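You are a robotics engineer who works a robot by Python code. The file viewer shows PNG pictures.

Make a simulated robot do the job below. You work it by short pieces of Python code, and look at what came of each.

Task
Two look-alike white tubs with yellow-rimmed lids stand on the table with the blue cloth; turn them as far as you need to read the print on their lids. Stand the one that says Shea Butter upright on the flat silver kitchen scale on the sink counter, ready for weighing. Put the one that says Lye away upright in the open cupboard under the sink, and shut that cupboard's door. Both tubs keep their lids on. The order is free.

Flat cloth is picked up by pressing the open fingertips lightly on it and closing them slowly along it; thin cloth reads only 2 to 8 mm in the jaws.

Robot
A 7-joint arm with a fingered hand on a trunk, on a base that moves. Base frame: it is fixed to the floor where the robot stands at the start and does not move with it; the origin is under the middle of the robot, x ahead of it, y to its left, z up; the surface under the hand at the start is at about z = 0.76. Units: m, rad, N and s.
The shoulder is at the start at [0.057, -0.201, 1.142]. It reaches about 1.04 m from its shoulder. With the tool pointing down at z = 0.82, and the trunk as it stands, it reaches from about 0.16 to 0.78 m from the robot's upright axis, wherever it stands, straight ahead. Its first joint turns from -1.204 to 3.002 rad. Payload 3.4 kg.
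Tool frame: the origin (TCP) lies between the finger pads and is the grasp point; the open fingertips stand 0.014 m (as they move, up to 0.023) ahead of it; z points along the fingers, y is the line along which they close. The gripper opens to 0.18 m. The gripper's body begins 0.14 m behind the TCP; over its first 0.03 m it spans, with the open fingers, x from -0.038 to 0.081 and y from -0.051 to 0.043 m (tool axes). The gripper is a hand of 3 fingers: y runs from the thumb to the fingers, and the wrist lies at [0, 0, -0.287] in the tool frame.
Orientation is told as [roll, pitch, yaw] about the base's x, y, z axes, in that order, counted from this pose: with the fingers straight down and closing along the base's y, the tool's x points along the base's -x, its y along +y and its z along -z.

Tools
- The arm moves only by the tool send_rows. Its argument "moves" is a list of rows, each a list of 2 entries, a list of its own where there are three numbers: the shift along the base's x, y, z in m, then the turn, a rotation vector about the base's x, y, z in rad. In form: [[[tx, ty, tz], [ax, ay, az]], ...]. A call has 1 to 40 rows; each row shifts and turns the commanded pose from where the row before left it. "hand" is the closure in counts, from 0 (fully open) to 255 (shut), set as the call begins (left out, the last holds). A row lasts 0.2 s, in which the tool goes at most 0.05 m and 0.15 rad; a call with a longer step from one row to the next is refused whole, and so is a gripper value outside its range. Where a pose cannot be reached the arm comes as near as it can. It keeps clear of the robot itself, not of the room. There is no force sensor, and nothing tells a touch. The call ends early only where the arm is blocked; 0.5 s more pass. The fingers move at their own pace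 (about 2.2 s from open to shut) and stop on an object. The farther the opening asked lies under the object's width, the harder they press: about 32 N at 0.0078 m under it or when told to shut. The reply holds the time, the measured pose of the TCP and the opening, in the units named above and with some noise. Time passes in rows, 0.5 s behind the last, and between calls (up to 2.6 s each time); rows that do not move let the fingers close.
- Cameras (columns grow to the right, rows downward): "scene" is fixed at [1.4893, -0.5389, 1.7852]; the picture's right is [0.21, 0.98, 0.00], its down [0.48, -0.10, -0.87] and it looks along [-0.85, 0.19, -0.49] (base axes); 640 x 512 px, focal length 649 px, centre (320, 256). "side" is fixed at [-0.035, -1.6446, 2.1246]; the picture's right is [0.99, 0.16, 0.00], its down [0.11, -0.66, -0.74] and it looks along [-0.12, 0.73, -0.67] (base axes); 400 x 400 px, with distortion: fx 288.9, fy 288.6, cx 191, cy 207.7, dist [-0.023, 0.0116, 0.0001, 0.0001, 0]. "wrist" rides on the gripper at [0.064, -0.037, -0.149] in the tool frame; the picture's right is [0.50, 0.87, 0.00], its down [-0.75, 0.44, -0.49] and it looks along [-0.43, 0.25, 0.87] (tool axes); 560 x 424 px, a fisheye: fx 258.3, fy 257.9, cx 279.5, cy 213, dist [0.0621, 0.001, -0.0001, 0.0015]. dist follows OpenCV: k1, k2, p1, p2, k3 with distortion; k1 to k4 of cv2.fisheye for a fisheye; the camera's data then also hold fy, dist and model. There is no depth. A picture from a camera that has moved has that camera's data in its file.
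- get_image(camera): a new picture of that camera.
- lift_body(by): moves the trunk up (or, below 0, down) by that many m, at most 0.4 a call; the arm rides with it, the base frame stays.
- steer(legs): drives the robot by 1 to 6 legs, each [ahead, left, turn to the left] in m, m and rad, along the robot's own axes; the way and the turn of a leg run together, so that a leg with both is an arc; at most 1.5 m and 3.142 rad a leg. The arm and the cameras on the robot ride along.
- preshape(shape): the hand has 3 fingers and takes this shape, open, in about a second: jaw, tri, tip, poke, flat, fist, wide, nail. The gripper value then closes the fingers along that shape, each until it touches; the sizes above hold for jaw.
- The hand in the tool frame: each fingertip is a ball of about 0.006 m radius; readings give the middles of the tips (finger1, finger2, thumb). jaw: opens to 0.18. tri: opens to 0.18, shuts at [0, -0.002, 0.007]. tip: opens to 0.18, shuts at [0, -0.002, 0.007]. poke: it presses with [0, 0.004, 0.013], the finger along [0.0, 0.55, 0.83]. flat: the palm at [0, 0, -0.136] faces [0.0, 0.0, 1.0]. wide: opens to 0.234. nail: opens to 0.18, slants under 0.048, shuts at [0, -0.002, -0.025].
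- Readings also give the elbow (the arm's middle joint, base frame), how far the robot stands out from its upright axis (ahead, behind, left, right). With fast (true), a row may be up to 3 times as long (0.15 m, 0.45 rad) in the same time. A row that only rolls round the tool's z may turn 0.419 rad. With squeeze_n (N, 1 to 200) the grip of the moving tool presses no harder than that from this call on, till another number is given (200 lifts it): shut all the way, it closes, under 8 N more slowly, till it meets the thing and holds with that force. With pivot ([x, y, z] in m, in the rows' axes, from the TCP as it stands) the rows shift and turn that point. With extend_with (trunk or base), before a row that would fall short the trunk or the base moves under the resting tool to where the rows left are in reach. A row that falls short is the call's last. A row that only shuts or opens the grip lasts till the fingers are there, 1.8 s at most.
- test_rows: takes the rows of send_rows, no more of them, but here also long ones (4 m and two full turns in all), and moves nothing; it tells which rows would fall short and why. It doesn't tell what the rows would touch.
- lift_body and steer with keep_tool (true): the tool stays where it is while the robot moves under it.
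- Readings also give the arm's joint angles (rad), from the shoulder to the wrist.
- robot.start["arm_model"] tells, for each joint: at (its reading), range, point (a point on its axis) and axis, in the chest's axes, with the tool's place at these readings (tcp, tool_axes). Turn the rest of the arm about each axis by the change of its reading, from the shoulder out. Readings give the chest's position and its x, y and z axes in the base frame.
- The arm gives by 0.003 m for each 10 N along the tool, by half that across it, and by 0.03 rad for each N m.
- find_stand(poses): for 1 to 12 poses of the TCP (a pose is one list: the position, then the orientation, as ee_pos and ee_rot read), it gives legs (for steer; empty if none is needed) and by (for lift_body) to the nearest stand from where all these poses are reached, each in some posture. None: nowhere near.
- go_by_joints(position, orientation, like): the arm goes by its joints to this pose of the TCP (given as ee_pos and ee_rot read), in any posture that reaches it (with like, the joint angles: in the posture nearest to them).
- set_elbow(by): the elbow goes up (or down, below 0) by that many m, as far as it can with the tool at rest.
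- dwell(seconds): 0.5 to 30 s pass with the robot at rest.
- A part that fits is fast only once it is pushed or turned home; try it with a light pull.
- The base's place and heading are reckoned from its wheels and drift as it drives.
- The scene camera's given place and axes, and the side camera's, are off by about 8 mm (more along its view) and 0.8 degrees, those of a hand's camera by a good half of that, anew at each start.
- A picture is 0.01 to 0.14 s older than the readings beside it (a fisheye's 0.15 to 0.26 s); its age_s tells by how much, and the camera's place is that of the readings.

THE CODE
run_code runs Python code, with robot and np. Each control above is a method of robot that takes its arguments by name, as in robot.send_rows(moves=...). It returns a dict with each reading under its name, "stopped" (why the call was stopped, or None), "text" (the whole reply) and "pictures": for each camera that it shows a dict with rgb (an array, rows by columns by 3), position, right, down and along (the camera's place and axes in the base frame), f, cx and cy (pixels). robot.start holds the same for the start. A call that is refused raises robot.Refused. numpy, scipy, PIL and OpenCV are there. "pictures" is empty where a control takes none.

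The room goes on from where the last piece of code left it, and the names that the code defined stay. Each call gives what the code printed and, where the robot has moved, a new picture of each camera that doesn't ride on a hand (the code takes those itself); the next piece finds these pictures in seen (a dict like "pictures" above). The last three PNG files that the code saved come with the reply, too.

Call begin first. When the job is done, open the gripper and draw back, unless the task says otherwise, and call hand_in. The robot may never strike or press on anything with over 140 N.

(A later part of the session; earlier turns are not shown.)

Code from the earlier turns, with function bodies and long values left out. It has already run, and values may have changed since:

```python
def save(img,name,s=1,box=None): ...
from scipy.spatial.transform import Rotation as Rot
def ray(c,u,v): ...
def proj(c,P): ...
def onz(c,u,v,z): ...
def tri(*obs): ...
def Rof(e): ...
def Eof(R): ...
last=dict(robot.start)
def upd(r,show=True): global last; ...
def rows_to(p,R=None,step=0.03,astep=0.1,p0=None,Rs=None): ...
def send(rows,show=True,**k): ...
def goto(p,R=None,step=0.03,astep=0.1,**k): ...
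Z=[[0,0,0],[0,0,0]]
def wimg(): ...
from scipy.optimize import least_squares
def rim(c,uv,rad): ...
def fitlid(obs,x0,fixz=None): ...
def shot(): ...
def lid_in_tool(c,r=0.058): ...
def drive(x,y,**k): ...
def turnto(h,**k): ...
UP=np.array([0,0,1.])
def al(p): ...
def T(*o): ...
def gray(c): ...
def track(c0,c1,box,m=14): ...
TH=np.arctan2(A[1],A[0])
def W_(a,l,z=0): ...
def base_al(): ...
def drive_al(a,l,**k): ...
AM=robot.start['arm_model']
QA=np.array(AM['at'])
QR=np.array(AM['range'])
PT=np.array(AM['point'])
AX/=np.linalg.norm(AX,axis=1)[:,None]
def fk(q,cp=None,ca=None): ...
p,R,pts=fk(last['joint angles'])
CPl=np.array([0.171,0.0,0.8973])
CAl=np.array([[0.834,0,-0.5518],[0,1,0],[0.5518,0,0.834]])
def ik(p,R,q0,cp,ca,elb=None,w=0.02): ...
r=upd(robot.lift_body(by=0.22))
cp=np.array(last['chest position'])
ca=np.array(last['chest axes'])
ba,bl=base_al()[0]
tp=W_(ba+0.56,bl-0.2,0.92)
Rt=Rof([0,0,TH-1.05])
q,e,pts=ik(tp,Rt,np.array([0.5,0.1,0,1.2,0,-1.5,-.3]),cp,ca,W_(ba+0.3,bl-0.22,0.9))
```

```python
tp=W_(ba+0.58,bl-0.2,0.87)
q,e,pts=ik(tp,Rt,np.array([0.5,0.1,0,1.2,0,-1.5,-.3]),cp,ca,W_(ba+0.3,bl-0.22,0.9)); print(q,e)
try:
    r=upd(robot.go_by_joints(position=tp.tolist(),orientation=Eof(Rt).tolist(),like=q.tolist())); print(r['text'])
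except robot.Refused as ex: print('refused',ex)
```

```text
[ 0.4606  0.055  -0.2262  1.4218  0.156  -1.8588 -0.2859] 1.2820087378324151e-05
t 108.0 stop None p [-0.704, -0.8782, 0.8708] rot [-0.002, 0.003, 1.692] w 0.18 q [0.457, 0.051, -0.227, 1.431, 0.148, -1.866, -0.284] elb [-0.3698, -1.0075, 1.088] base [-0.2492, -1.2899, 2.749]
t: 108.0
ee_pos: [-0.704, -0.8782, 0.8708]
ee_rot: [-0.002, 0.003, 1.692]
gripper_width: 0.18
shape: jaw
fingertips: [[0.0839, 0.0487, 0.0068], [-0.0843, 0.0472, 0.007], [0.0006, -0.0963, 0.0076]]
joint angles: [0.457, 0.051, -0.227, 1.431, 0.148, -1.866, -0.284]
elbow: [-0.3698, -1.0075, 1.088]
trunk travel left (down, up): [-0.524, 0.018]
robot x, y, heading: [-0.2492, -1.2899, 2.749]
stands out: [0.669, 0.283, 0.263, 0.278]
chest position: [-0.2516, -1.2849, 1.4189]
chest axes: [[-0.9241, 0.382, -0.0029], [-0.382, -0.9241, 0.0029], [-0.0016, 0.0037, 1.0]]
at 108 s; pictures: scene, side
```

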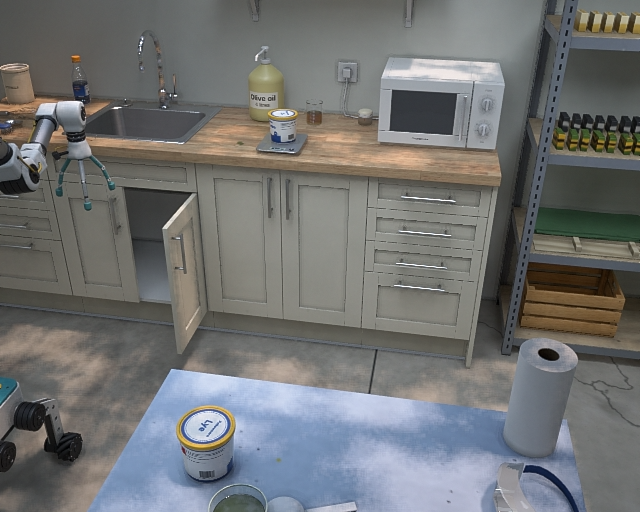

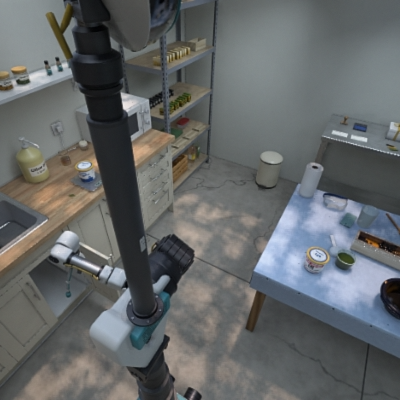

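```python
def arm():
    p,R,pts=fk(last['joint angles']); print('tcp',al(np.array(last['ee_pos'])),'sh',al(pts[1]),'elb',al(pts[3]),'wr',al(pts[5]),'trunk',last['trunk travel left (down, up)'],'base',base_al())
C1=shot()
upd(robot.lift_body(by=-0.25)); arm()
goto(np.array(last['ee_pos'])-0.08*UP,Rt); arm()
C2=shot()
upd(robot.lift_body(by=-0.26)); arm()
C3=shot()
save(C1,'a.png',2);save(C2,'b.png',2);save(C3,'c.png',2)
```

```text
t 112.3 stop None p [-0.7046, -0.8787, 0.6209] rot [-0.002, 0.003, 1.692] w 0.18 q [0.478, 0.08, -0.25, 1.55, 0.173, -1.901, -0.251] elb [-0.3684, -0.9986, 0.8263] base [-0.2492, -1.2899, 2.749]
tcp [0.3038 1.0846 0.6209] sh [-0.2219  1.0883  1.1684] elb [-0.0495  1.0663  0.8237] wr [0.3033 1.0905 0.9088] trunk [-0.274, 0.268] base (array([-0.2764,  1.2844]), np.float64(0.010198295449855177))
t 113.4 stop None p [-0.7021, -0.8781, 0.541] rot [-0.002, 0.005, 1.692] w 0.18 q [0.45, 0.087, -0.279, 1.367, 0.175, -1.688, -0.257] elb [-0.3593, -1.0022, 0.8186] base [-0.2492, -1.2899, 2.749]
tcp [0.3017 1.083  0.541 ] sh [-0.2222  1.0883  1.1685] elb [-0.0597  1.0645  0.8191] wr [0.3031 1.0888 0.8288] trunk [-0.274, 0.268] base (array([-0.2764,  1.2844]), np.float64(0.010198295449855177))
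t 117.8 stop None p [-0.7048, -0.8789, 0.2799] rot [-0.002, 0.0, 1.684] w 0.18 q [0.579, 0.141, -0.281, 1.826, 0.141, -1.805, -0.192] elb [-0.3545, -0.9813, 0.5204] base [-0.2493, -1.2899, 2.749]
tcp [0.3039 1.0848 0.2799] sh [-0.0941  1.0904  0.9011] elb [-0.0537  1.0449  0.5199] wr [0.303  1.0914 0.5723] trunk [-0.014, 0.528] base (array([-0.2763,  1.2844]), np.float64(0.010198295449855177))
at 118 s; pictures: scene, side, a.png, b.png, c.png
```

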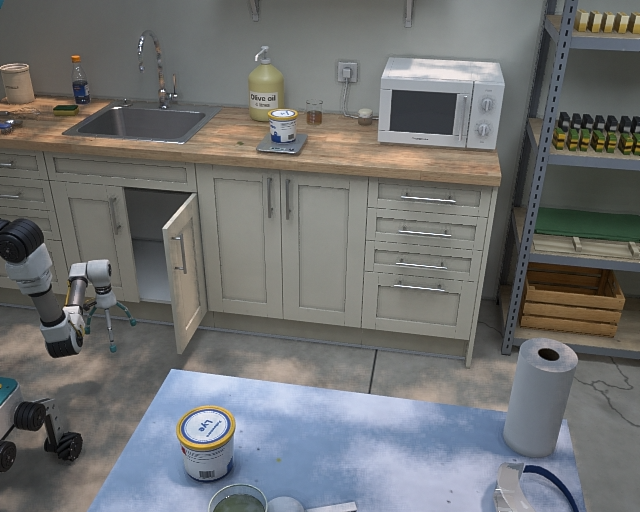

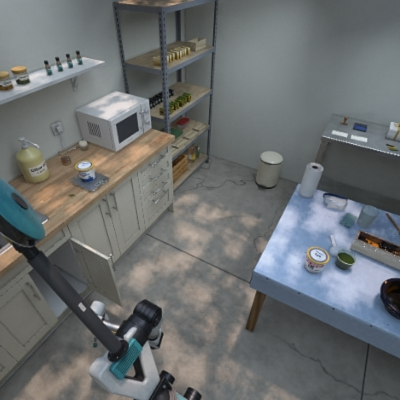

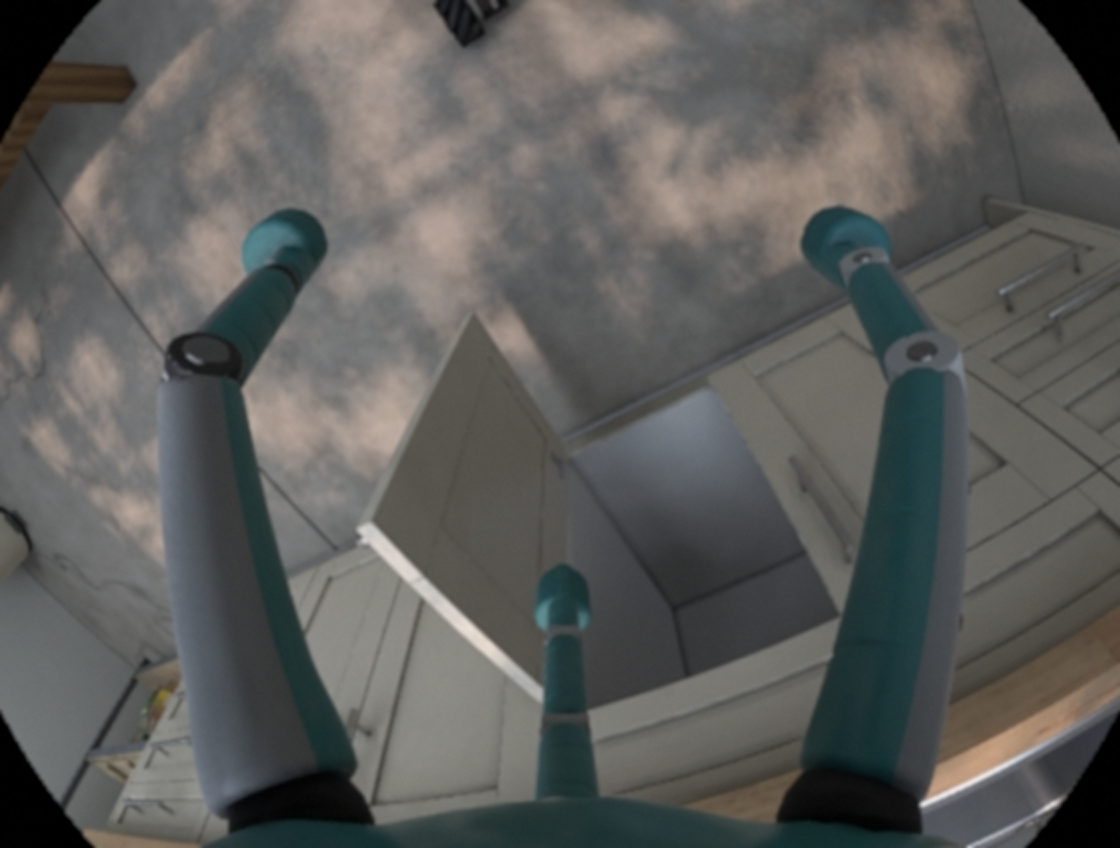

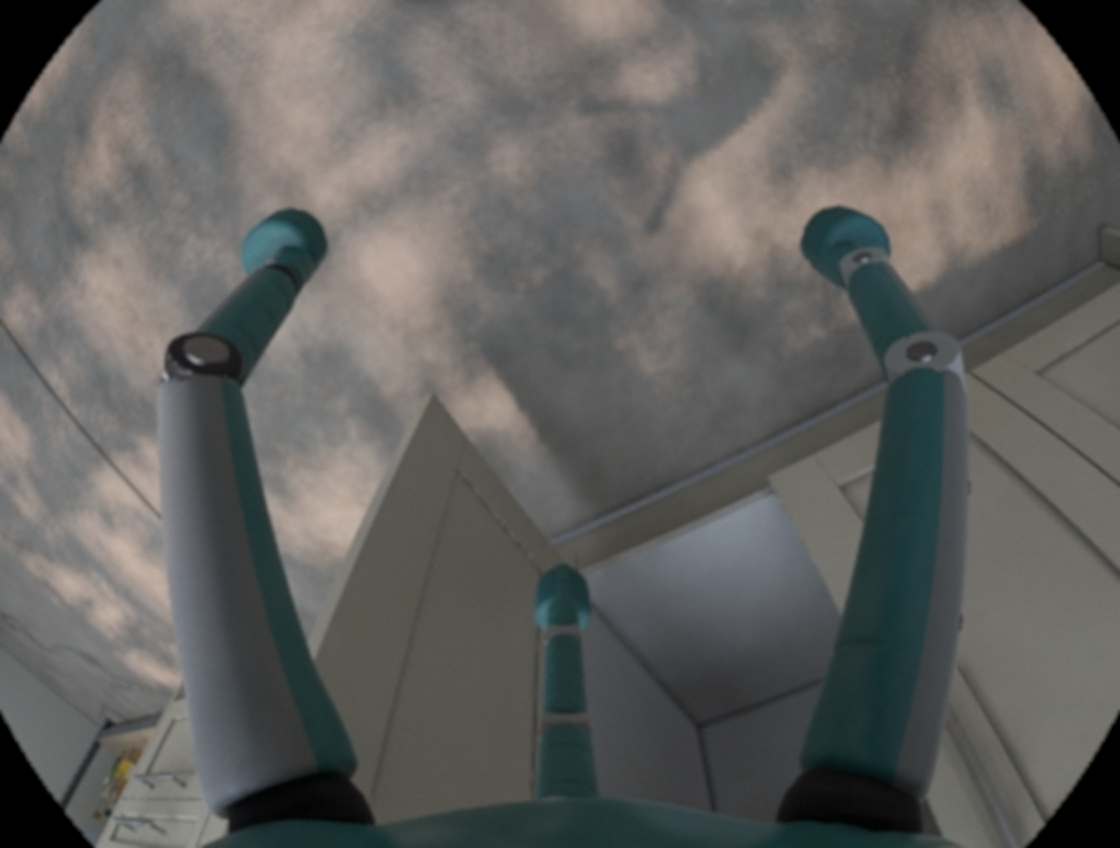

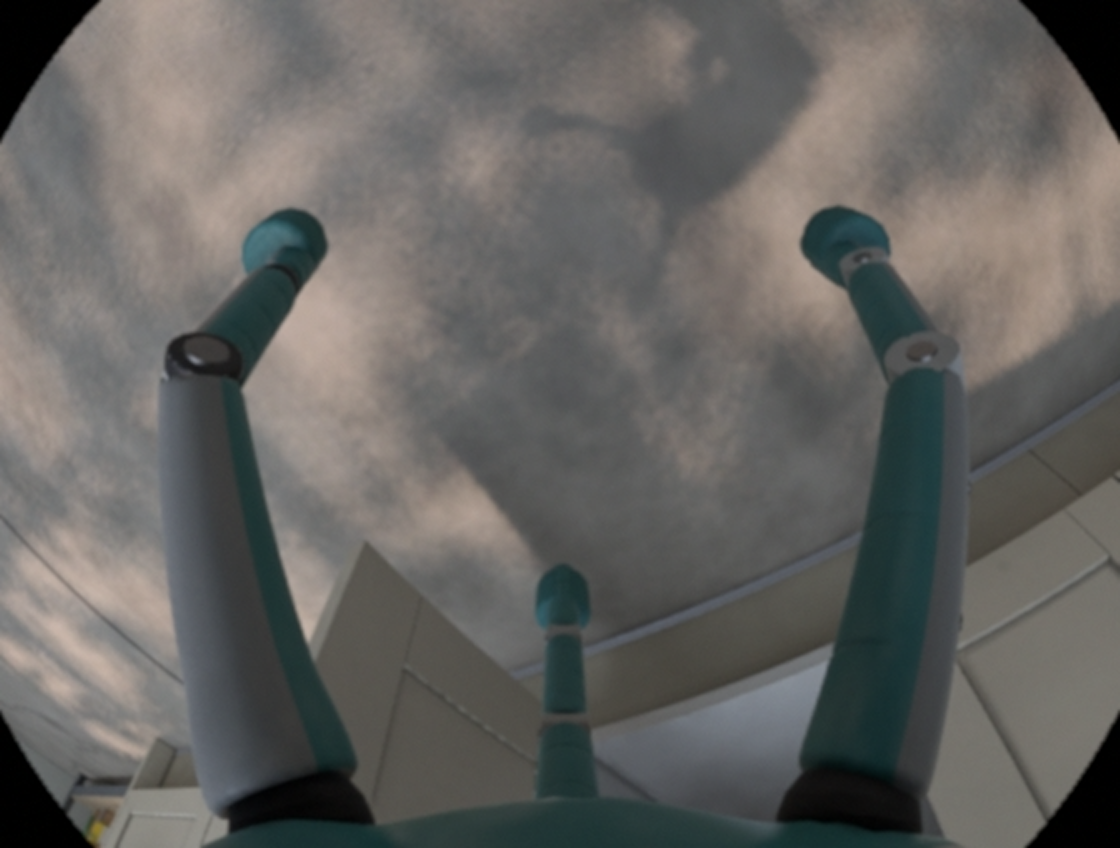

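```python
print('door bot free',T((C1,475,314),(C2,434,394),(C3,366,541)))
print('left door bot',T((C1,707,377),(C2,768,477)))
print('back corner',T((C1,675,608),(C2,700,727)))
Rc=Rof([0,0,TH-0.524])
goto(W_(0.44,1.08,0.30),Rc,step=0.02); arm()
C4=shot()
goto(W_(0.44,1.08,0.45),Rc,step=0.025); arm()
C5=shot()
save(C4,'a.png',2);save(C5,'b.png',2)
```

```text
door bot free (array([0.3941, 0.8589, 0.1403]), array([0.0019, 0.0011, 0.0009]))
left door bot (array([0.7134, 1.1707, 0.1446]), array([0.0007, 0.0007]))
back corner (array([1.2443, 0.8717, 0.1753]), array([0.0007, 0.0007]))
t 120.2 stop None p [-0.8263, -0.8214, 0.3009] rot [0.003, 0.002, 2.215] w 0.18 q [0.955, 0.23, -0.431, 1.456, 0.365, -1.73, -0.644] elb [-0.4684, -0.8994, 0.5626] base [-0.2492, -1.2899, 2.749]
tcp [0.4382 1.0796 0.3009] sh [-0.0933  1.0889  0.9009] elb [0.0811 1.0159 0.5643] wr [0.4383 1.0849 0.5914] trunk [-0.014, 0.528] base (array([-0.2764,  1.2844]), np.float64(0.010198295449855177))
t 122.5 stop None p [-0.8277, -0.8221, 0.449] rot [0.002, -0.001, 2.215] w 0.18 q [1.117, 0.396, -0.527, 1.77, 0.653, -2.025, -0.403] elb [-0.4845, -0.8318, 0.6088] base [-0.2491, -1.2899, 2.749]
tcp [0.4392 1.0808 0.449 ] sh [-0.0924  1.0887  0.898 ] elb [0.1232 0.9577 0.6058] wr [0.4384 1.088  0.7392] trunk [-0.014, 0.528] base (array([-0.2765,  1.2843]), np.float64(0.010198295449855177))
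at 123 s; pictures: scene, side, a.png, b.png
```

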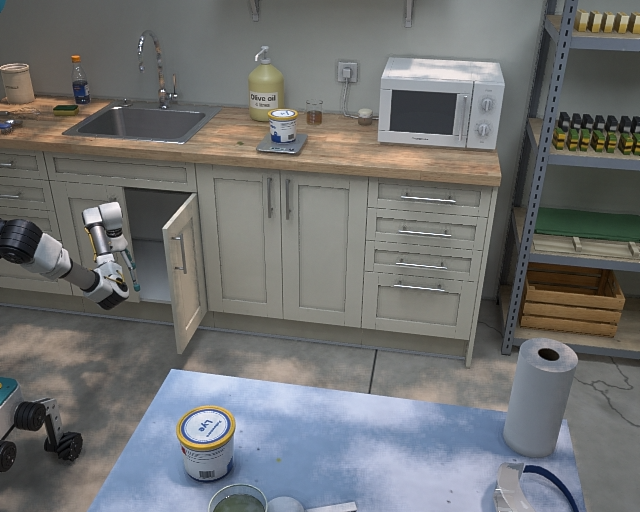

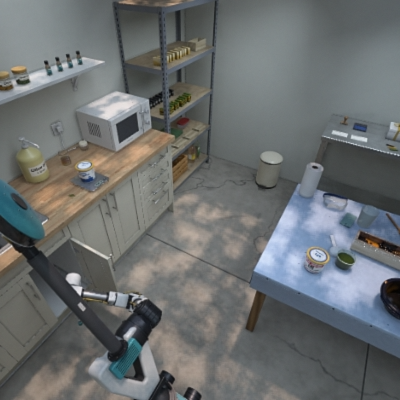

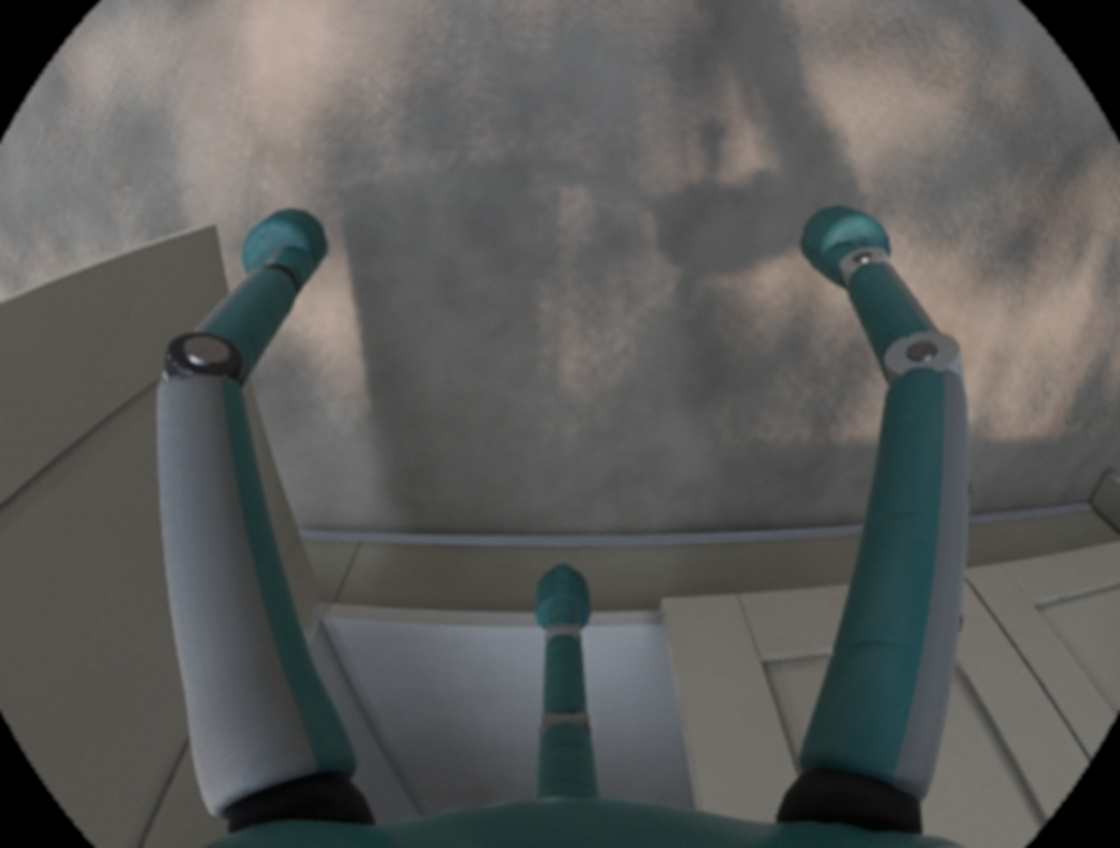

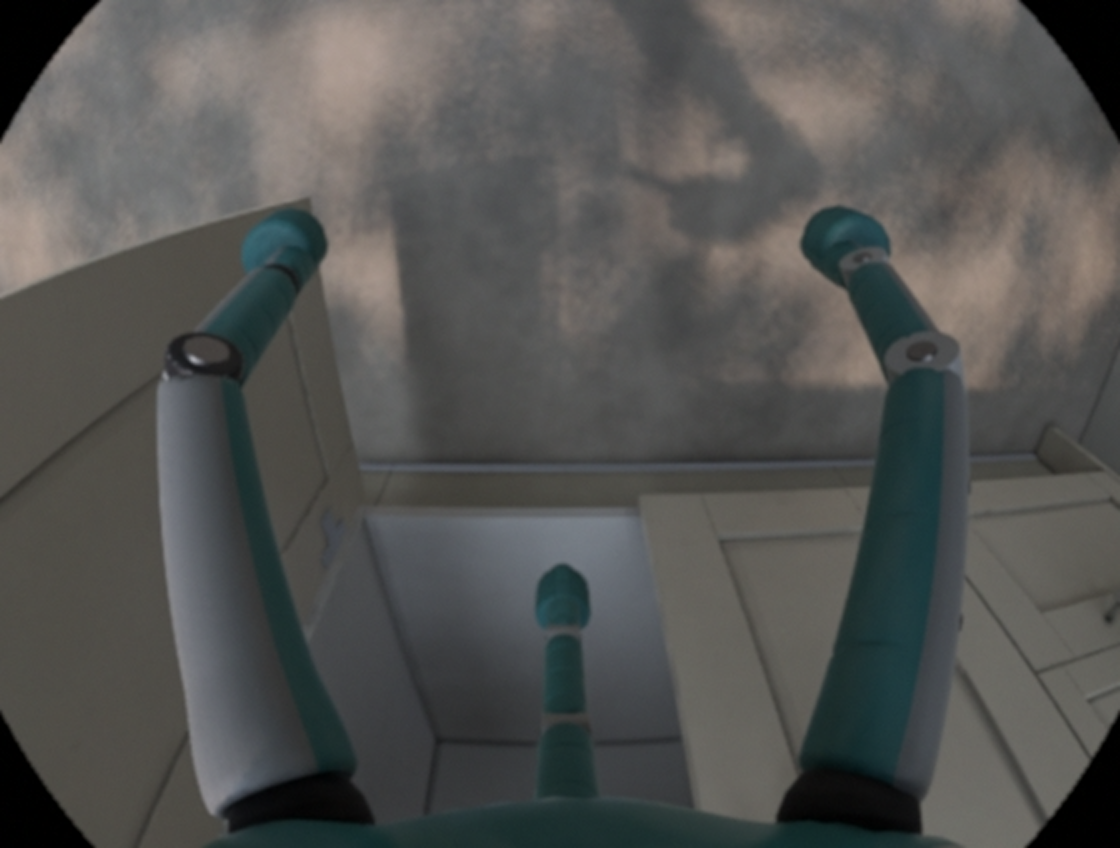

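```python
print('door bot free',T((C1,475,314),(C2,434,394),(C3,366,541),(C4,216,225),(C5,310,197)))
print('left door bot',T((C1,707,377),(C2,768,477),(C4,662,599),(C5,640,495)))
print('floor front right',T((C1,570,457),(C4,322,617),(C5,365,516)))
print('back corner',T((C1,675,608),(C2,700,727),(C5,438,741)))
def on_al(c,u,v,axis,val):
    o,d=ray(c,u/2-.25,v/2-.25); o=al(o);d=al(d); return o+d*(val-o[axis])/d[axis]
print('top of opening',on_al(C1,700,673,0,0.715),on_al(C1,830,619,0,0.715),'door top',on_al(C1,373,523,1,0.859))
print('floor edge',[on_al(c,u,v,0,0.733) for c,u,v in((C4,450,623),(C4,650,625),(C5,500,516),(C3,700,712),(C2,700,523))])
goto(W_(0.44,1.08,0.27),Rc,step=0.025); arm()
print(robot.test_rows(moves=rows_to(W_(0.46,1.08,0.22),Rc))['text'])
```

```text
door bot free (array([0.3905, 0.8625, 0.1471]), array([0.0041, 0.0005, 0.0014, 0.0031, 0.0013]))
left door bot (array([0.7136, 1.171 , 0.1436]), array([0.0011, 0.0006, 0.0008, 0.0015]))
floor front right (array([0.7283, 0.863 , 0.1628]), array([0.0007, 0.0018, 0.0016]))
back corner (array([1.2478, 0.87  , 0.1723]), array([0.0014, 0.0009, 0.0017]))
top of opening [0.715  1.0155 0.7166] [0.715  1.1592 0.7152] door top [0.3935 0.859  0.7091]
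floor edge [array([0.733 , 0.9814, 0.1549]), array([0.733 , 1.1598, 0.157 ]), array([0.733 , 1.0172, 0.1544]), array([0.733 , 1.0011, 0.1613]), array([0.733 , 1.0604, 0.1494])]
t 125.1 stop None p [-0.8281, -0.8195, 0.2698] rot [-0.006, 0.001, 2.213] w 0.18 q [1.059, 0.421, -0.757, 1.421, 0.625, -1.555, -0.442] elb [-0.4584, -0.8378, 0.5949] base [-0.2492, -1.2899, 2.749]
tcp [0.4406 1.0785 0.2698] sh [-0.0928  1.0889  0.8985] elb [0.1016 0.9539 0.5934] wr [0.4415 1.0858 0.5604] trunk [-0.014, 0.528] base (array([-0.2764,  1.2844]), np.float64(0.010198295449855177))
every row is in reach
fingertips at the last pose, as now bent (base frame): [[-0.836, -0.909, 0.213], [-0.937, -0.775, 0.214], [-0.771, -0.756, 0.213]]
at 125 s; pictures: scene, side
```

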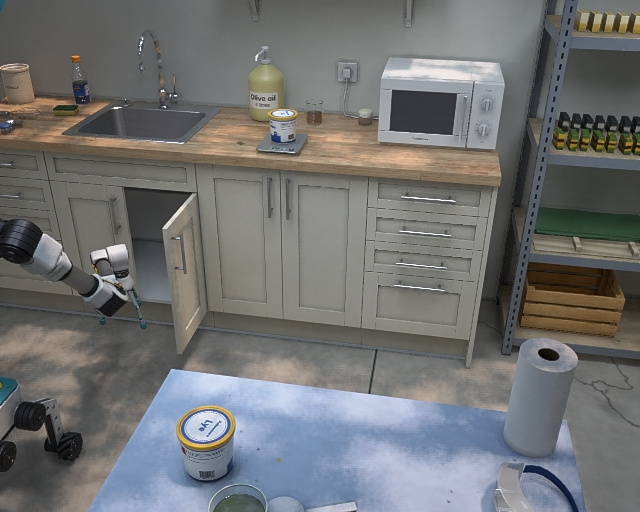

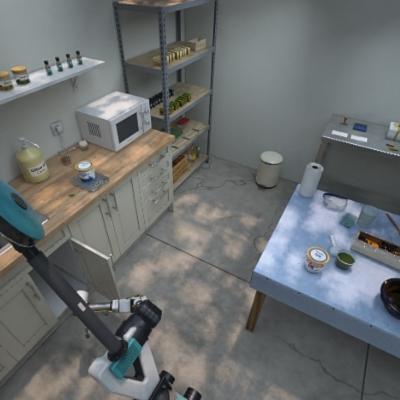

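```python
r=upd(robot.set_elbow(by=-0.05)); arm()
goto(W_(0.37,1.08,0.29),Rc,step=0.02); arm()
upd(robot.lift_body(by=0.28)); arm()
upd(robot.lift_body(by=0.245)); arm()
print(robot.test_rows(moves=rows_to(W_(0.38,1.08,0.93),Rc,step=0.015))['text'])
```

```text
t 126.3 stop None p [-0.8293, -0.8196, 0.27] rot [-0.001, -0.001, 2.213] w 0.18 q [0.955, 0.192, -0.405, 1.365, 0.314, -1.663, -0.686] elb [-0.4757, -0.9133, 0.5566] base [-0.2492, -1.29, 2.749]
tcp [0.4417 1.0791 0.27  ] sh [-0.0925  1.0899  0.8987] elb [0.0809 1.0304 0.5589] wr [0.4413 1.0849 0.5611] trunk [-0.014, 0.528] base (array([-0.2764,  1.2844]), np.float64(0.010198295449855177))
t 128.0 stop None p [-0.7634, -0.8491, 0.2899] rot [-0.002, -0.001, 2.213] w 0.18 q [0.768, 0.218, -0.365, 1.676, 0.274, -1.789, -0.649] elb [-0.408, -0.9308, 0.5329] base [-0.2491, -1.2899, 2.749]
tcp [0.3695 1.0804 0.2899] sh [-0.0928  1.0896  0.8984] elb [0.0147 1.0184 0.5345] wr [0.3694 1.0871 0.581 ] trunk [-0.014, 0.528] base (array([-0.2765,  1.2843]), np.float64(0.010198295449855177))
t 132.1 stop None p [-0.7636, -0.8476, 0.5701] rot [0.003, -0.003, 2.215] w 0.18 q [0.67, 0.199, -0.524, 1.129, 0.428, -1.58, -0.668] elb [-0.4091, -0.94, 0.8839] base [-0.2492, -1.2899, 2.749]
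tcp [0.3702 1.0791 0.5701] sh [-0.2268  1.087   1.185 ] elb [0.0082 1.0285 0.8844] wr [0.3681 1.0852 0.8597] trunk [-0.294, 0.248] base (array([-0.2764,  1.2844]), np.float64(0.010198295449855177))
t 135.5 stop None p [-0.7646, -0.8468, 0.8142] rot [0.003, -0.003, 2.215] w 0.18 q [0.668, 0.161, -0.531, 0.97, 0.429, -1.518, -0.707] elb [-0.4161, -0.9547, 1.149] base [-0.2491, -1.2899, 2.749]
tcp [0.3715 1.0787 0.8142] sh [-0.2508  1.0858  1.4318] elb [0.0079 1.0421 1.1486] wr [0.3676 1.0838 1.1018] trunk [-0.539, 0.003] base (array([-0.2765,  1.2843]), np.float64(0.010198295449855177))
every row is in reach
fingertips at the last pose, as now bent (base frame): [[-0.759, -0.942, 0.924], [-0.861, -0.808, 0.924], [-0.695, -0.788, 0.925]]
at 136 s; pictures: scene, side
```

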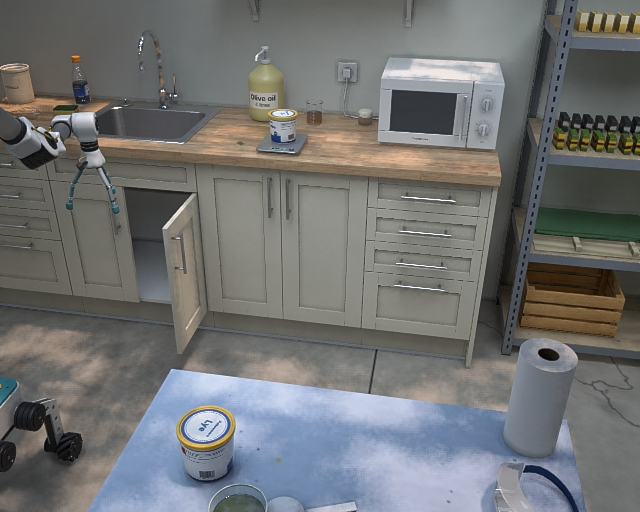

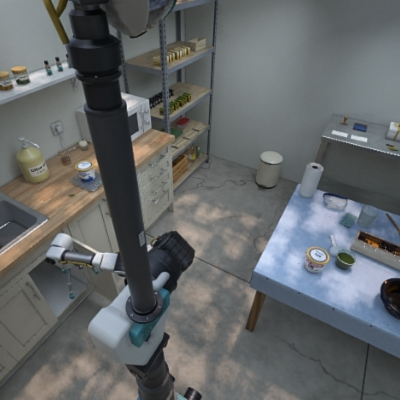

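```python
goto(W_(0.385,1.08,0.95),Rc,step=0.02); arm()
turnto(TH-np.pi/2); arm()
print('lye',al(np.array([0.503,-0.555,0.86])))
drive_al(-0.46,1.08); arm()
c=shot(); save(c,'w.png',2); Y0=c
```

```text
t 137.9 stop None p [-0.7774, -0.8435, 0.9513] rot [-0.002, 0.003, 2.221] w 0.18 q [0.744, 0.19, -0.463, 1.234, 0.456, -1.85, -0.672] elb [-0.4282, -0.9383, 1.1745] base [-0.2492, -1.2899, 2.749]
tcp [0.3845 1.0807 0.9513] sh [-0.2506  1.0858  1.4317] elb [0.0285 1.0295 1.171 ] wr [0.3826 1.0859 1.2405] trunk [-0.539, 0.003] base (array([-0.2764,  1.2844]), np.float64(0.010198295449855177))
t 142.2 stop None p [0.1974, -0.7669, 0.9519] rot [-0.001, 0.003, 0.644] w 0.18 q [0.742, 0.19, -0.463, 1.237, 0.456, -1.852, -0.67] elb [0.1043, -1.1149, 1.1695] base [-0.2501, -1.2863, 1.174]
tcp [-0.4822  0.6281  0.9519] sh [-0.4728  1.2611  1.4328] elb [-0.5308  0.9829  1.1715] wr [-0.4761  0.6285  1.2413] trunk [-0.538, 0.004] base (array([-0.2741,  1.2814]), np.float64(-1.564801704550145))
lye [-0.6803  0.3134  0.86  ]
leg [0.2002763566636187, -0.18707510720263792, 0]
t 145.0 stop None p [0.4515, -0.6569, 0.9509] rot [0.003, 0.003, 0.645] w 0.18 q [0.742, 0.188, -0.463, 1.239, 0.454, -1.854, -0.667] elb [0.3517, -1.0009, 1.171] base [-0.0015, -1.1766, 1.176]
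base al (array([-0.4598,  1.083 ]), np.float64(-1.562801704550145))
tcp [-0.6729  0.4273  0.9509] sh [-0.6667  1.0609  1.4308] elb [-0.722   0.7825  1.1691] wr [-0.6664  0.4285  1.24  ] trunk [-0.538, 0.004] base (array([-0.4598,  1.083 ]), np.float64(-1.562801704550145))
at 146 s; pictures: scene, side, w.png
```

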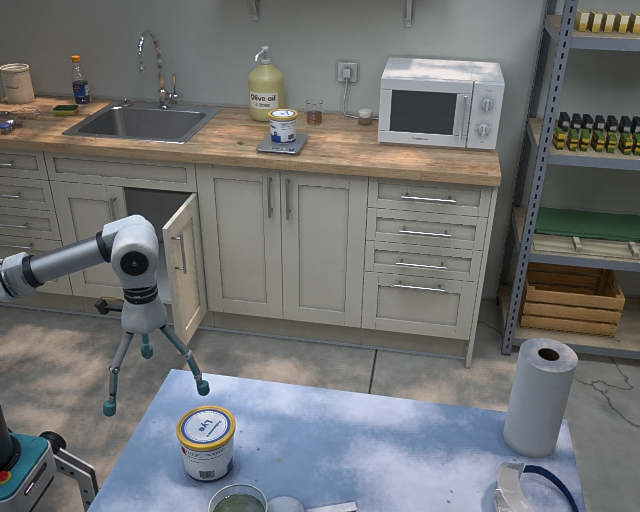

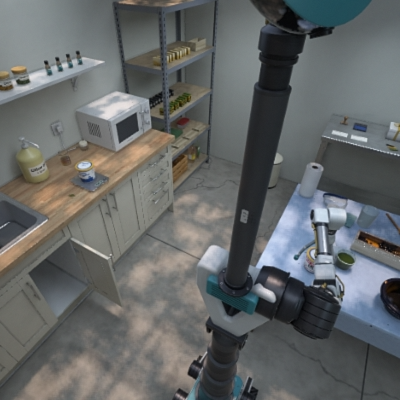

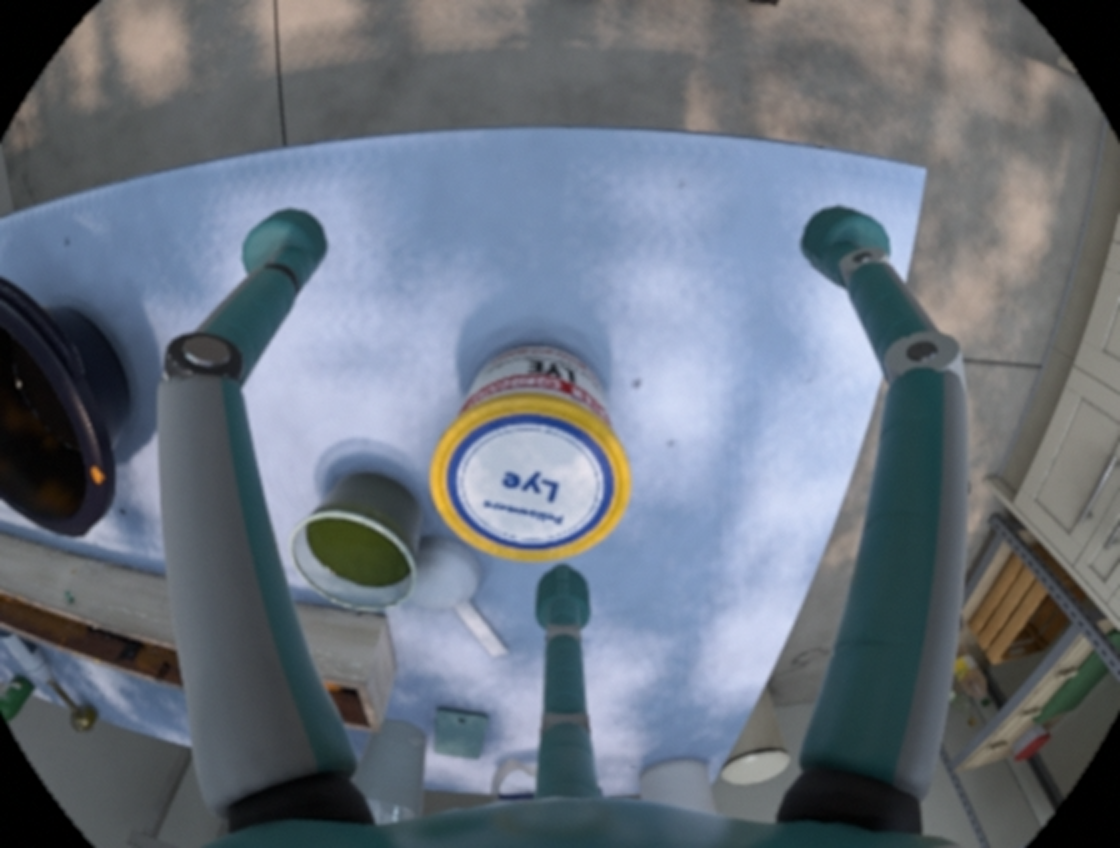

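```python
x,e=fitlid([(Y0,rim(Y0,(265,238),58))],[.5,-.55,.86,.058],0.858); print(x,e)
print('cup',al(onz(Y0,177,280,0.82)),'lye',al(np.array([x[0],x[1],.858])))
d=np.array([x[0],x[1]])-np.array(last['ee_pos'][:2]); b=np.array(last['robot x, y, heading'][:2])+d
drive(*b); arm()
Y1=shot(); save(Y1,'w.png',2)
ctr=proj(Y1,[x[0],x[1],.858])[0]
print(fitlid([(Y1,rim(Y1,ctr,75))],[.5,-.55,.86,.058],0.858),last['ee_pos'])
```

```text
[ 0.5038 -0.5669  0.8602  0.0589] 0.0006188143077202465
cup [-0.8302  0.2203  0.82  ] lye [-0.6857  0.324   0.858 ]
leg [0.10332684438950615, -0.017585250800884848, 0]
t 147.6 stop None p [0.5092, -0.5702, 0.9498] rot [0.003, 0.005, 0.648] w 0.18 q [0.742, 0.19, -0.463, 1.237, 0.454, -1.852, -0.668] elb [0.4109, -0.9156, 1.1718] base [0.0584, -1.0923, 1.174]
tcp [-0.692   0.325   0.9498] sh [-0.6886  0.9588  1.4322] elb [-0.7441  0.6805  1.1704] wr [-0.6892  0.3263  1.2406] trunk [-0.538, 0.004] base (array([-0.4819,  0.982 ]), np.float64(-1.564801704550145))
(array([ 0.5039, -0.5686,  0.86  ,  0.0575]), np.float64(0.00014757412478763306)) [0.5032, -0.5676, 0.9524]
at 148 s; pictures: scene, side, w.png
```

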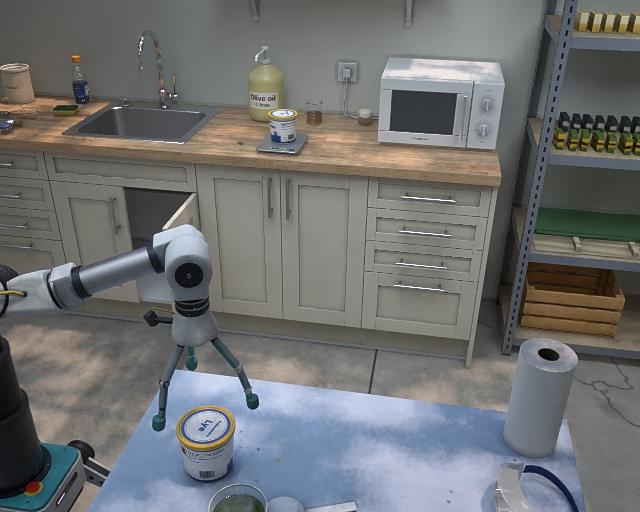

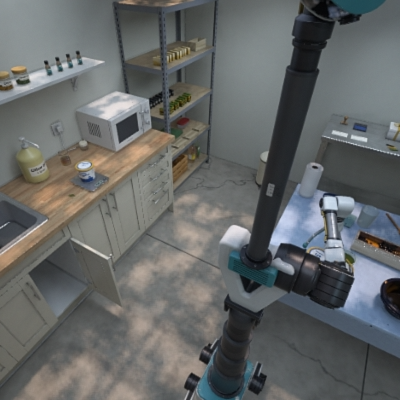

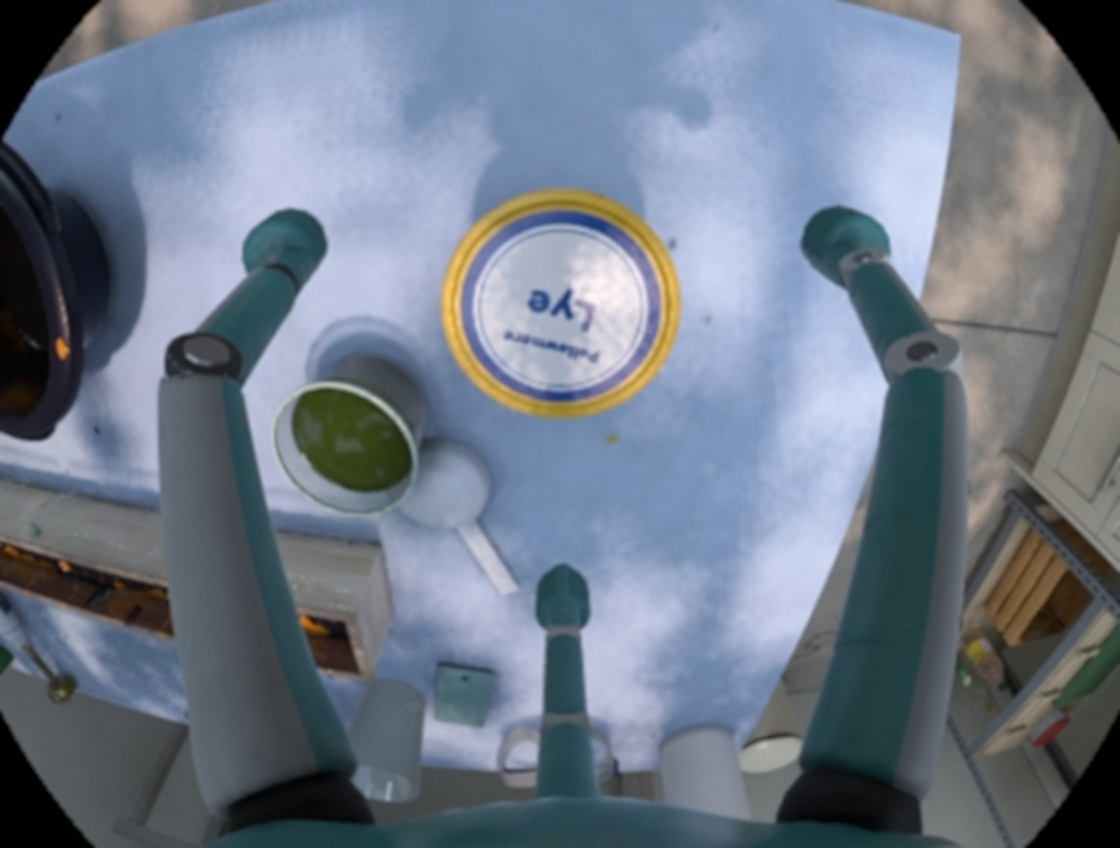

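```python
Ry=Rof([0,0,0.646])
goto([0.504,-0.568,0.89],Ry,step=0.015)
c=shot(); ctr=proj(c,[.504,-.568,.858])[0]; x,e=fitlid([(c,rim(c,ctr,95))],[.5,-.55,.86,.058],0.858); print(x,e)
goto([x[0],x[1],0.826],Ry,step=0.012); arm()
c=shot(); print(lid_in_tool(c)); save(c,'w.png',2)
S=robot.get_image(camera='scene')['pictures']['scene']; save(S,'a.png',4,(120,310,300,512))
```

```text
t 150.5 stop None p [0.5056, -0.569, 0.8886] rot [0.004, 0.0, 0.648] w 0.18 q [0.707, 0.187, -0.49, 1.121, 0.447, -1.698, -0.698] elb [0.4065, -0.9256, 1.1621] base [0.0583, -1.0923, 1.174]
[ 0.4955 -0.5647  0.86    0.0588] 0.00029171451287982926
t 153.5 stop None p [0.4923, -0.5644, 0.8268] rot [-0.005, -0.004, 0.648] w 0.18 q [0.71, 0.136, -0.545, 0.932, 0.433, -1.527, -0.703] elb [0.3833, -0.9136, 1.1617] base [0.0587, -1.0924, 1.174]
tcp [-0.6741  0.3263  0.8268] sh [-0.6777  0.9593  1.4322] elb [-0.7124  0.6886  1.1591] wr [-0.6684  0.3289  1.1147] trunk [-0.538, 0.004] base (array([-0.4822,  0.982 ]), np.float64(-1.564801704550145))
(array([-0.0016, -0.0029, -0.0365, -0.0068, -0.0036]), np.float64(0.00039672315617727595))
at 154 s; pictures: scene, side, w.png, a.png
```

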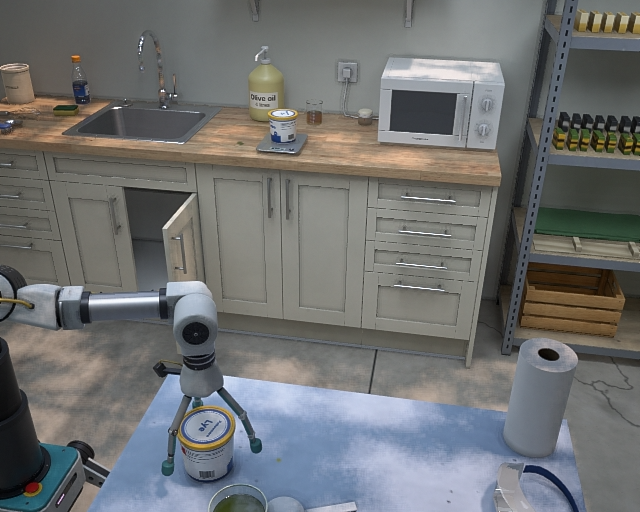

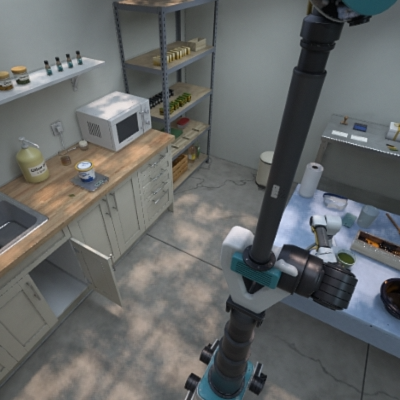

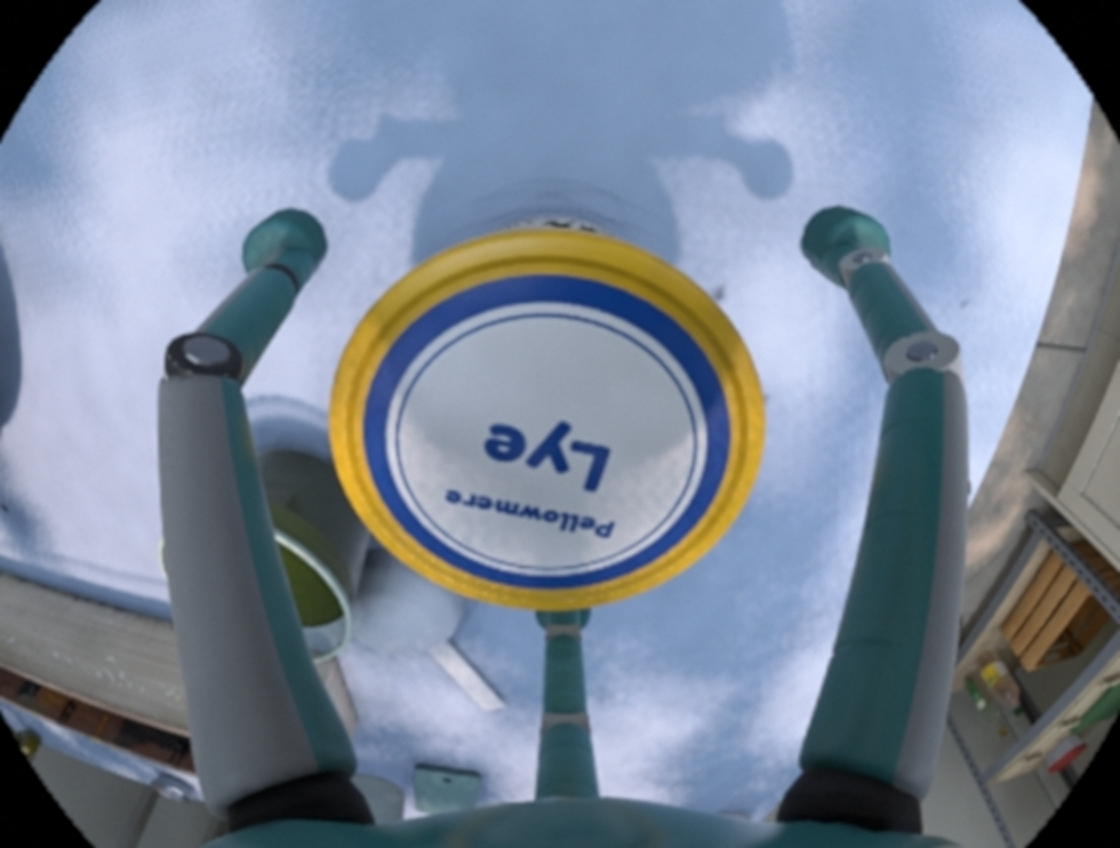

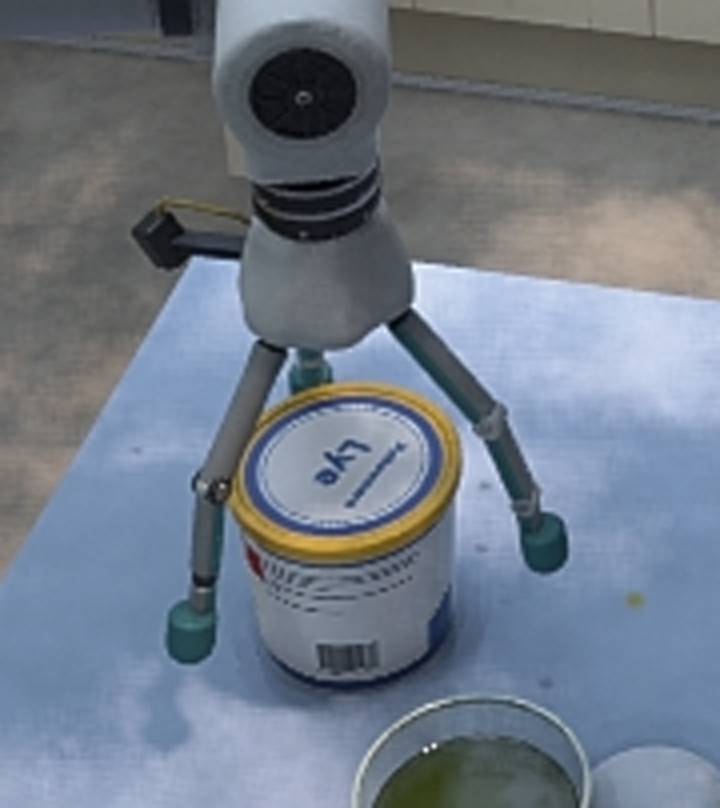

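```python
for i in range(3):
    robot.dwell(seconds=1.0); c=shot(); x,e=lid_in_tool(c); print(c['tcp'],x)
d=c['R']@np.array([x[0]-0.003,x[1]-0.0005,0]); d[2]=0; print(d)
send([[(d/2).tolist(),[0,0,0]]]*2+[Z]*3,hand=70)
c=shot(); print(lid_in_tool(c))
r=send([Z]*8,hand=255,squeeze_n=24); print(r['fingertips'])
G1=shot(); print(lid_in_tool(G1)); save(G1,'w.png',2)
S=robot.get_image(camera='scene')['pictures']['scene']; save(S,'a.png',4,(120,310,300,512))
```

```text
[ 0.4922 -0.5644  0.8268] [-0.0016 -0.0028 -0.0362 -0.0094 -0.003 ]
[ 0.4922 -0.5644  0.8267] [-0.0016 -0.0029 -0.0363 -0.0089 -0.0036]
[ 0.4922 -0.5644  0.8267] [-0.0016 -0.0029 -0.0365 -0.0084 -0.0069]
[0.0057 0.     0.    ]
t 160.1 stop None p [0.4972, -0.5635, 0.8261] rot [-0.005, -0.003, 0.648] w 0.1299 q [0.717, 0.138, -0.543, 0.918, 0.436, -1.522, -0.712] elb [0.3894, -0.9148, 1.1614] base [0.0587, -1.0924, 1.174]
(array([ 0.0036, -0.0001, -0.0364, -0.011 , -0.0001]), np.float64(0.00030250266499013464))
t 163.4 stop None p [0.4973, -0.5634, 0.8256] rot [-0.002, -0.001, 0.645] w 0.0932 q [0.717, 0.138, -0.543, 0.92, 0.436, -1.522, -0.712] elb [0.3894, -0.9148, 1.1614] base [0.0587, -1.0924, 1.174]
[[0.0467, 0.0282, 0.0066], [-0.0465, 0.0294, 0.0065], [-0.0001, -0.0538, 0.0053]]
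(array([ 0.0046,  0.001 , -0.0376, -0.0088, -0.007 ]), np.float64(0.00033109801621047816))
at 164 s; pictures: scene, side, w.png, a.png
```

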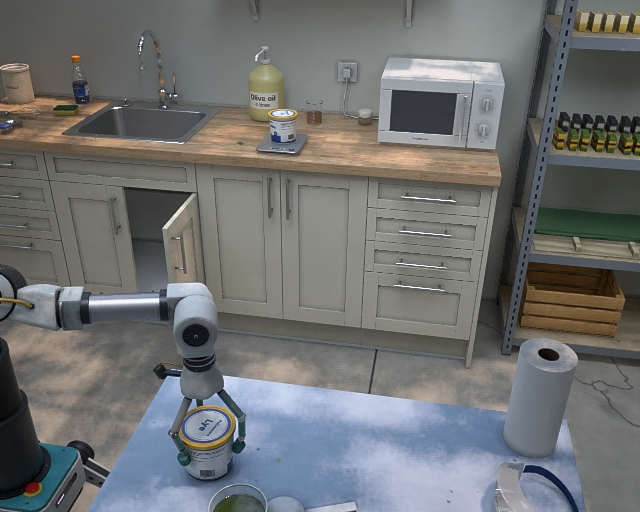

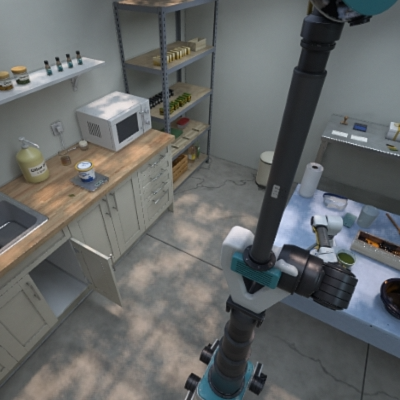

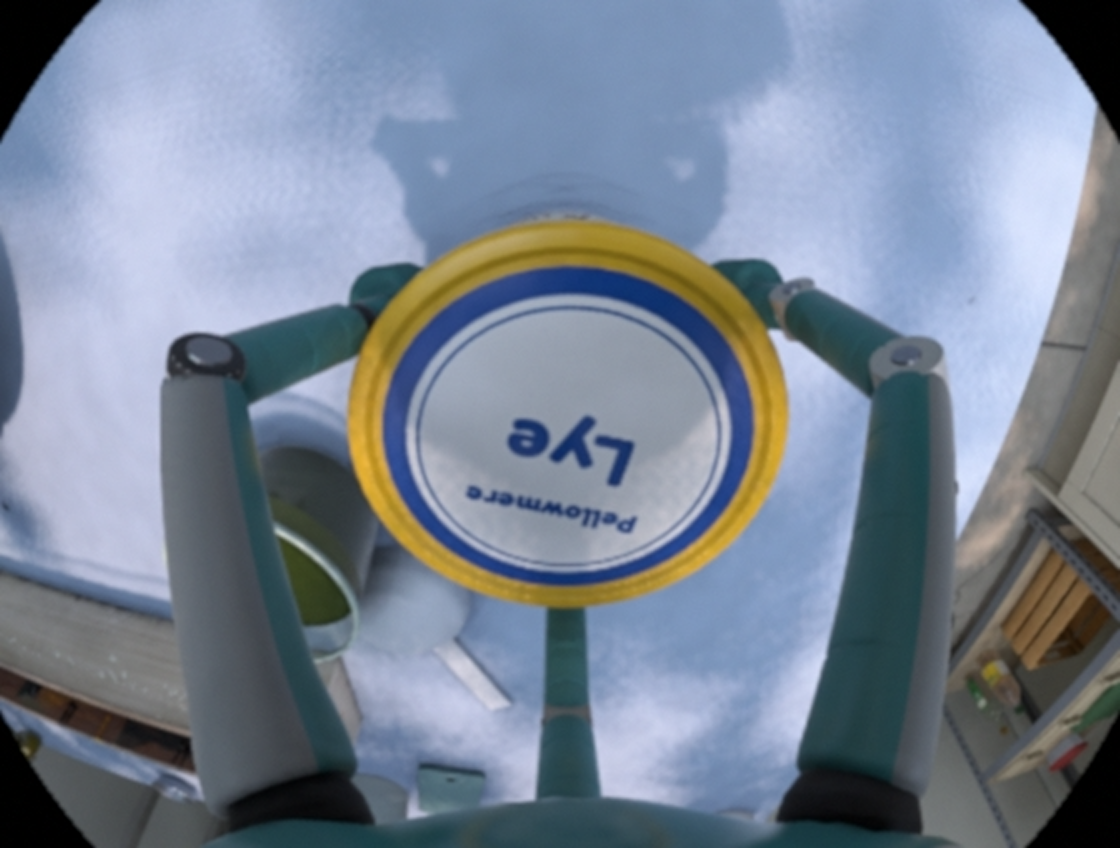

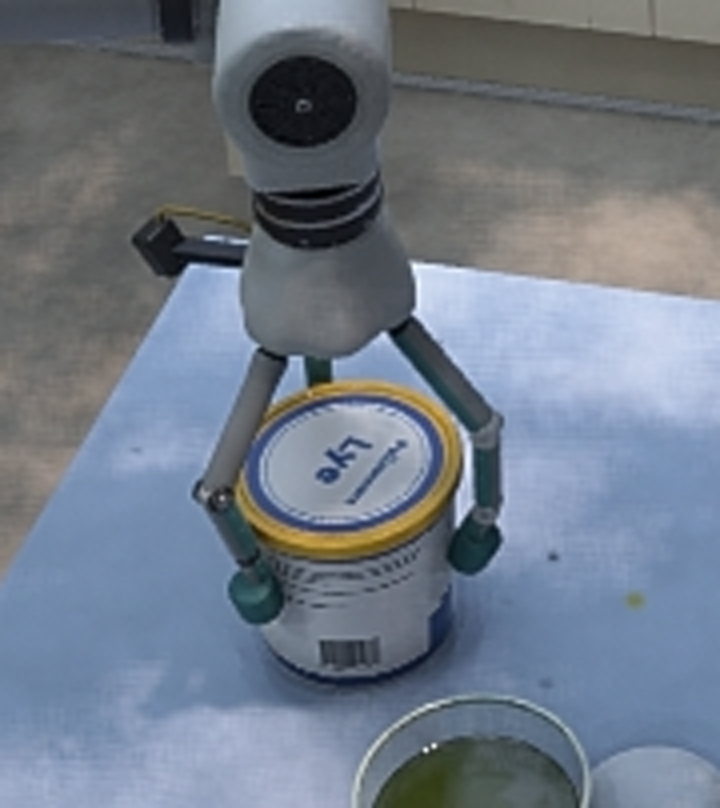

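```python
r=send([[[0,0,0.006],[0,0,0]]]*6)
c=shot(); x,e=lid_in_tool(c); print(x)
if x[2]<-0.033:
    p=np.array(last['ee_pos']); goto([p[0],p[1],0.94],Ry,step=0.015); arm()
    c=shot(); print(lid_in_tool(c))
save(c,'w.png',1)
```

```text
t 165.6 stop None p [0.4976, -0.5633, 0.8623] rot [-0.002, -0.003, 0.645] w 0.0932 q [0.712, 0.157, -0.518, 1.035, 0.435, -1.625, -0.695] elb [0.3952, -0.9206, 1.1619] base [0.0587, -1.0924, 1.174]
[ 0.0038 -0.0007 -0.0369 -0.002  -0.0101]
t 167.7 stop None p [0.496, -0.5641, 0.9399] rot [0.004, 0.001, 0.647] w 0.0932 q [0.735, 0.18, -0.468, 1.218, 0.45, -1.822, -0.667] elb [0.4029, -0.9177, 1.1704] base [0.0587, -1.0924, 1.174]
tcp [-0.6774  0.3245  0.9399] sh [-0.6778  0.9571  1.4319] elb [-0.7314  0.6803  1.1681] wr [-0.675   0.3247  1.2294] trunk [-0.538, 0.004] base (array([-0.4822,  0.982 ]), np.float64(-1.564801704550145))
(array([ 0.0011, -0.0069, -0.0483,  0.1522, -0.0901]), np.float64(0.0023758319161452093))
at 168 s; pictures: scene, side, w.png
```

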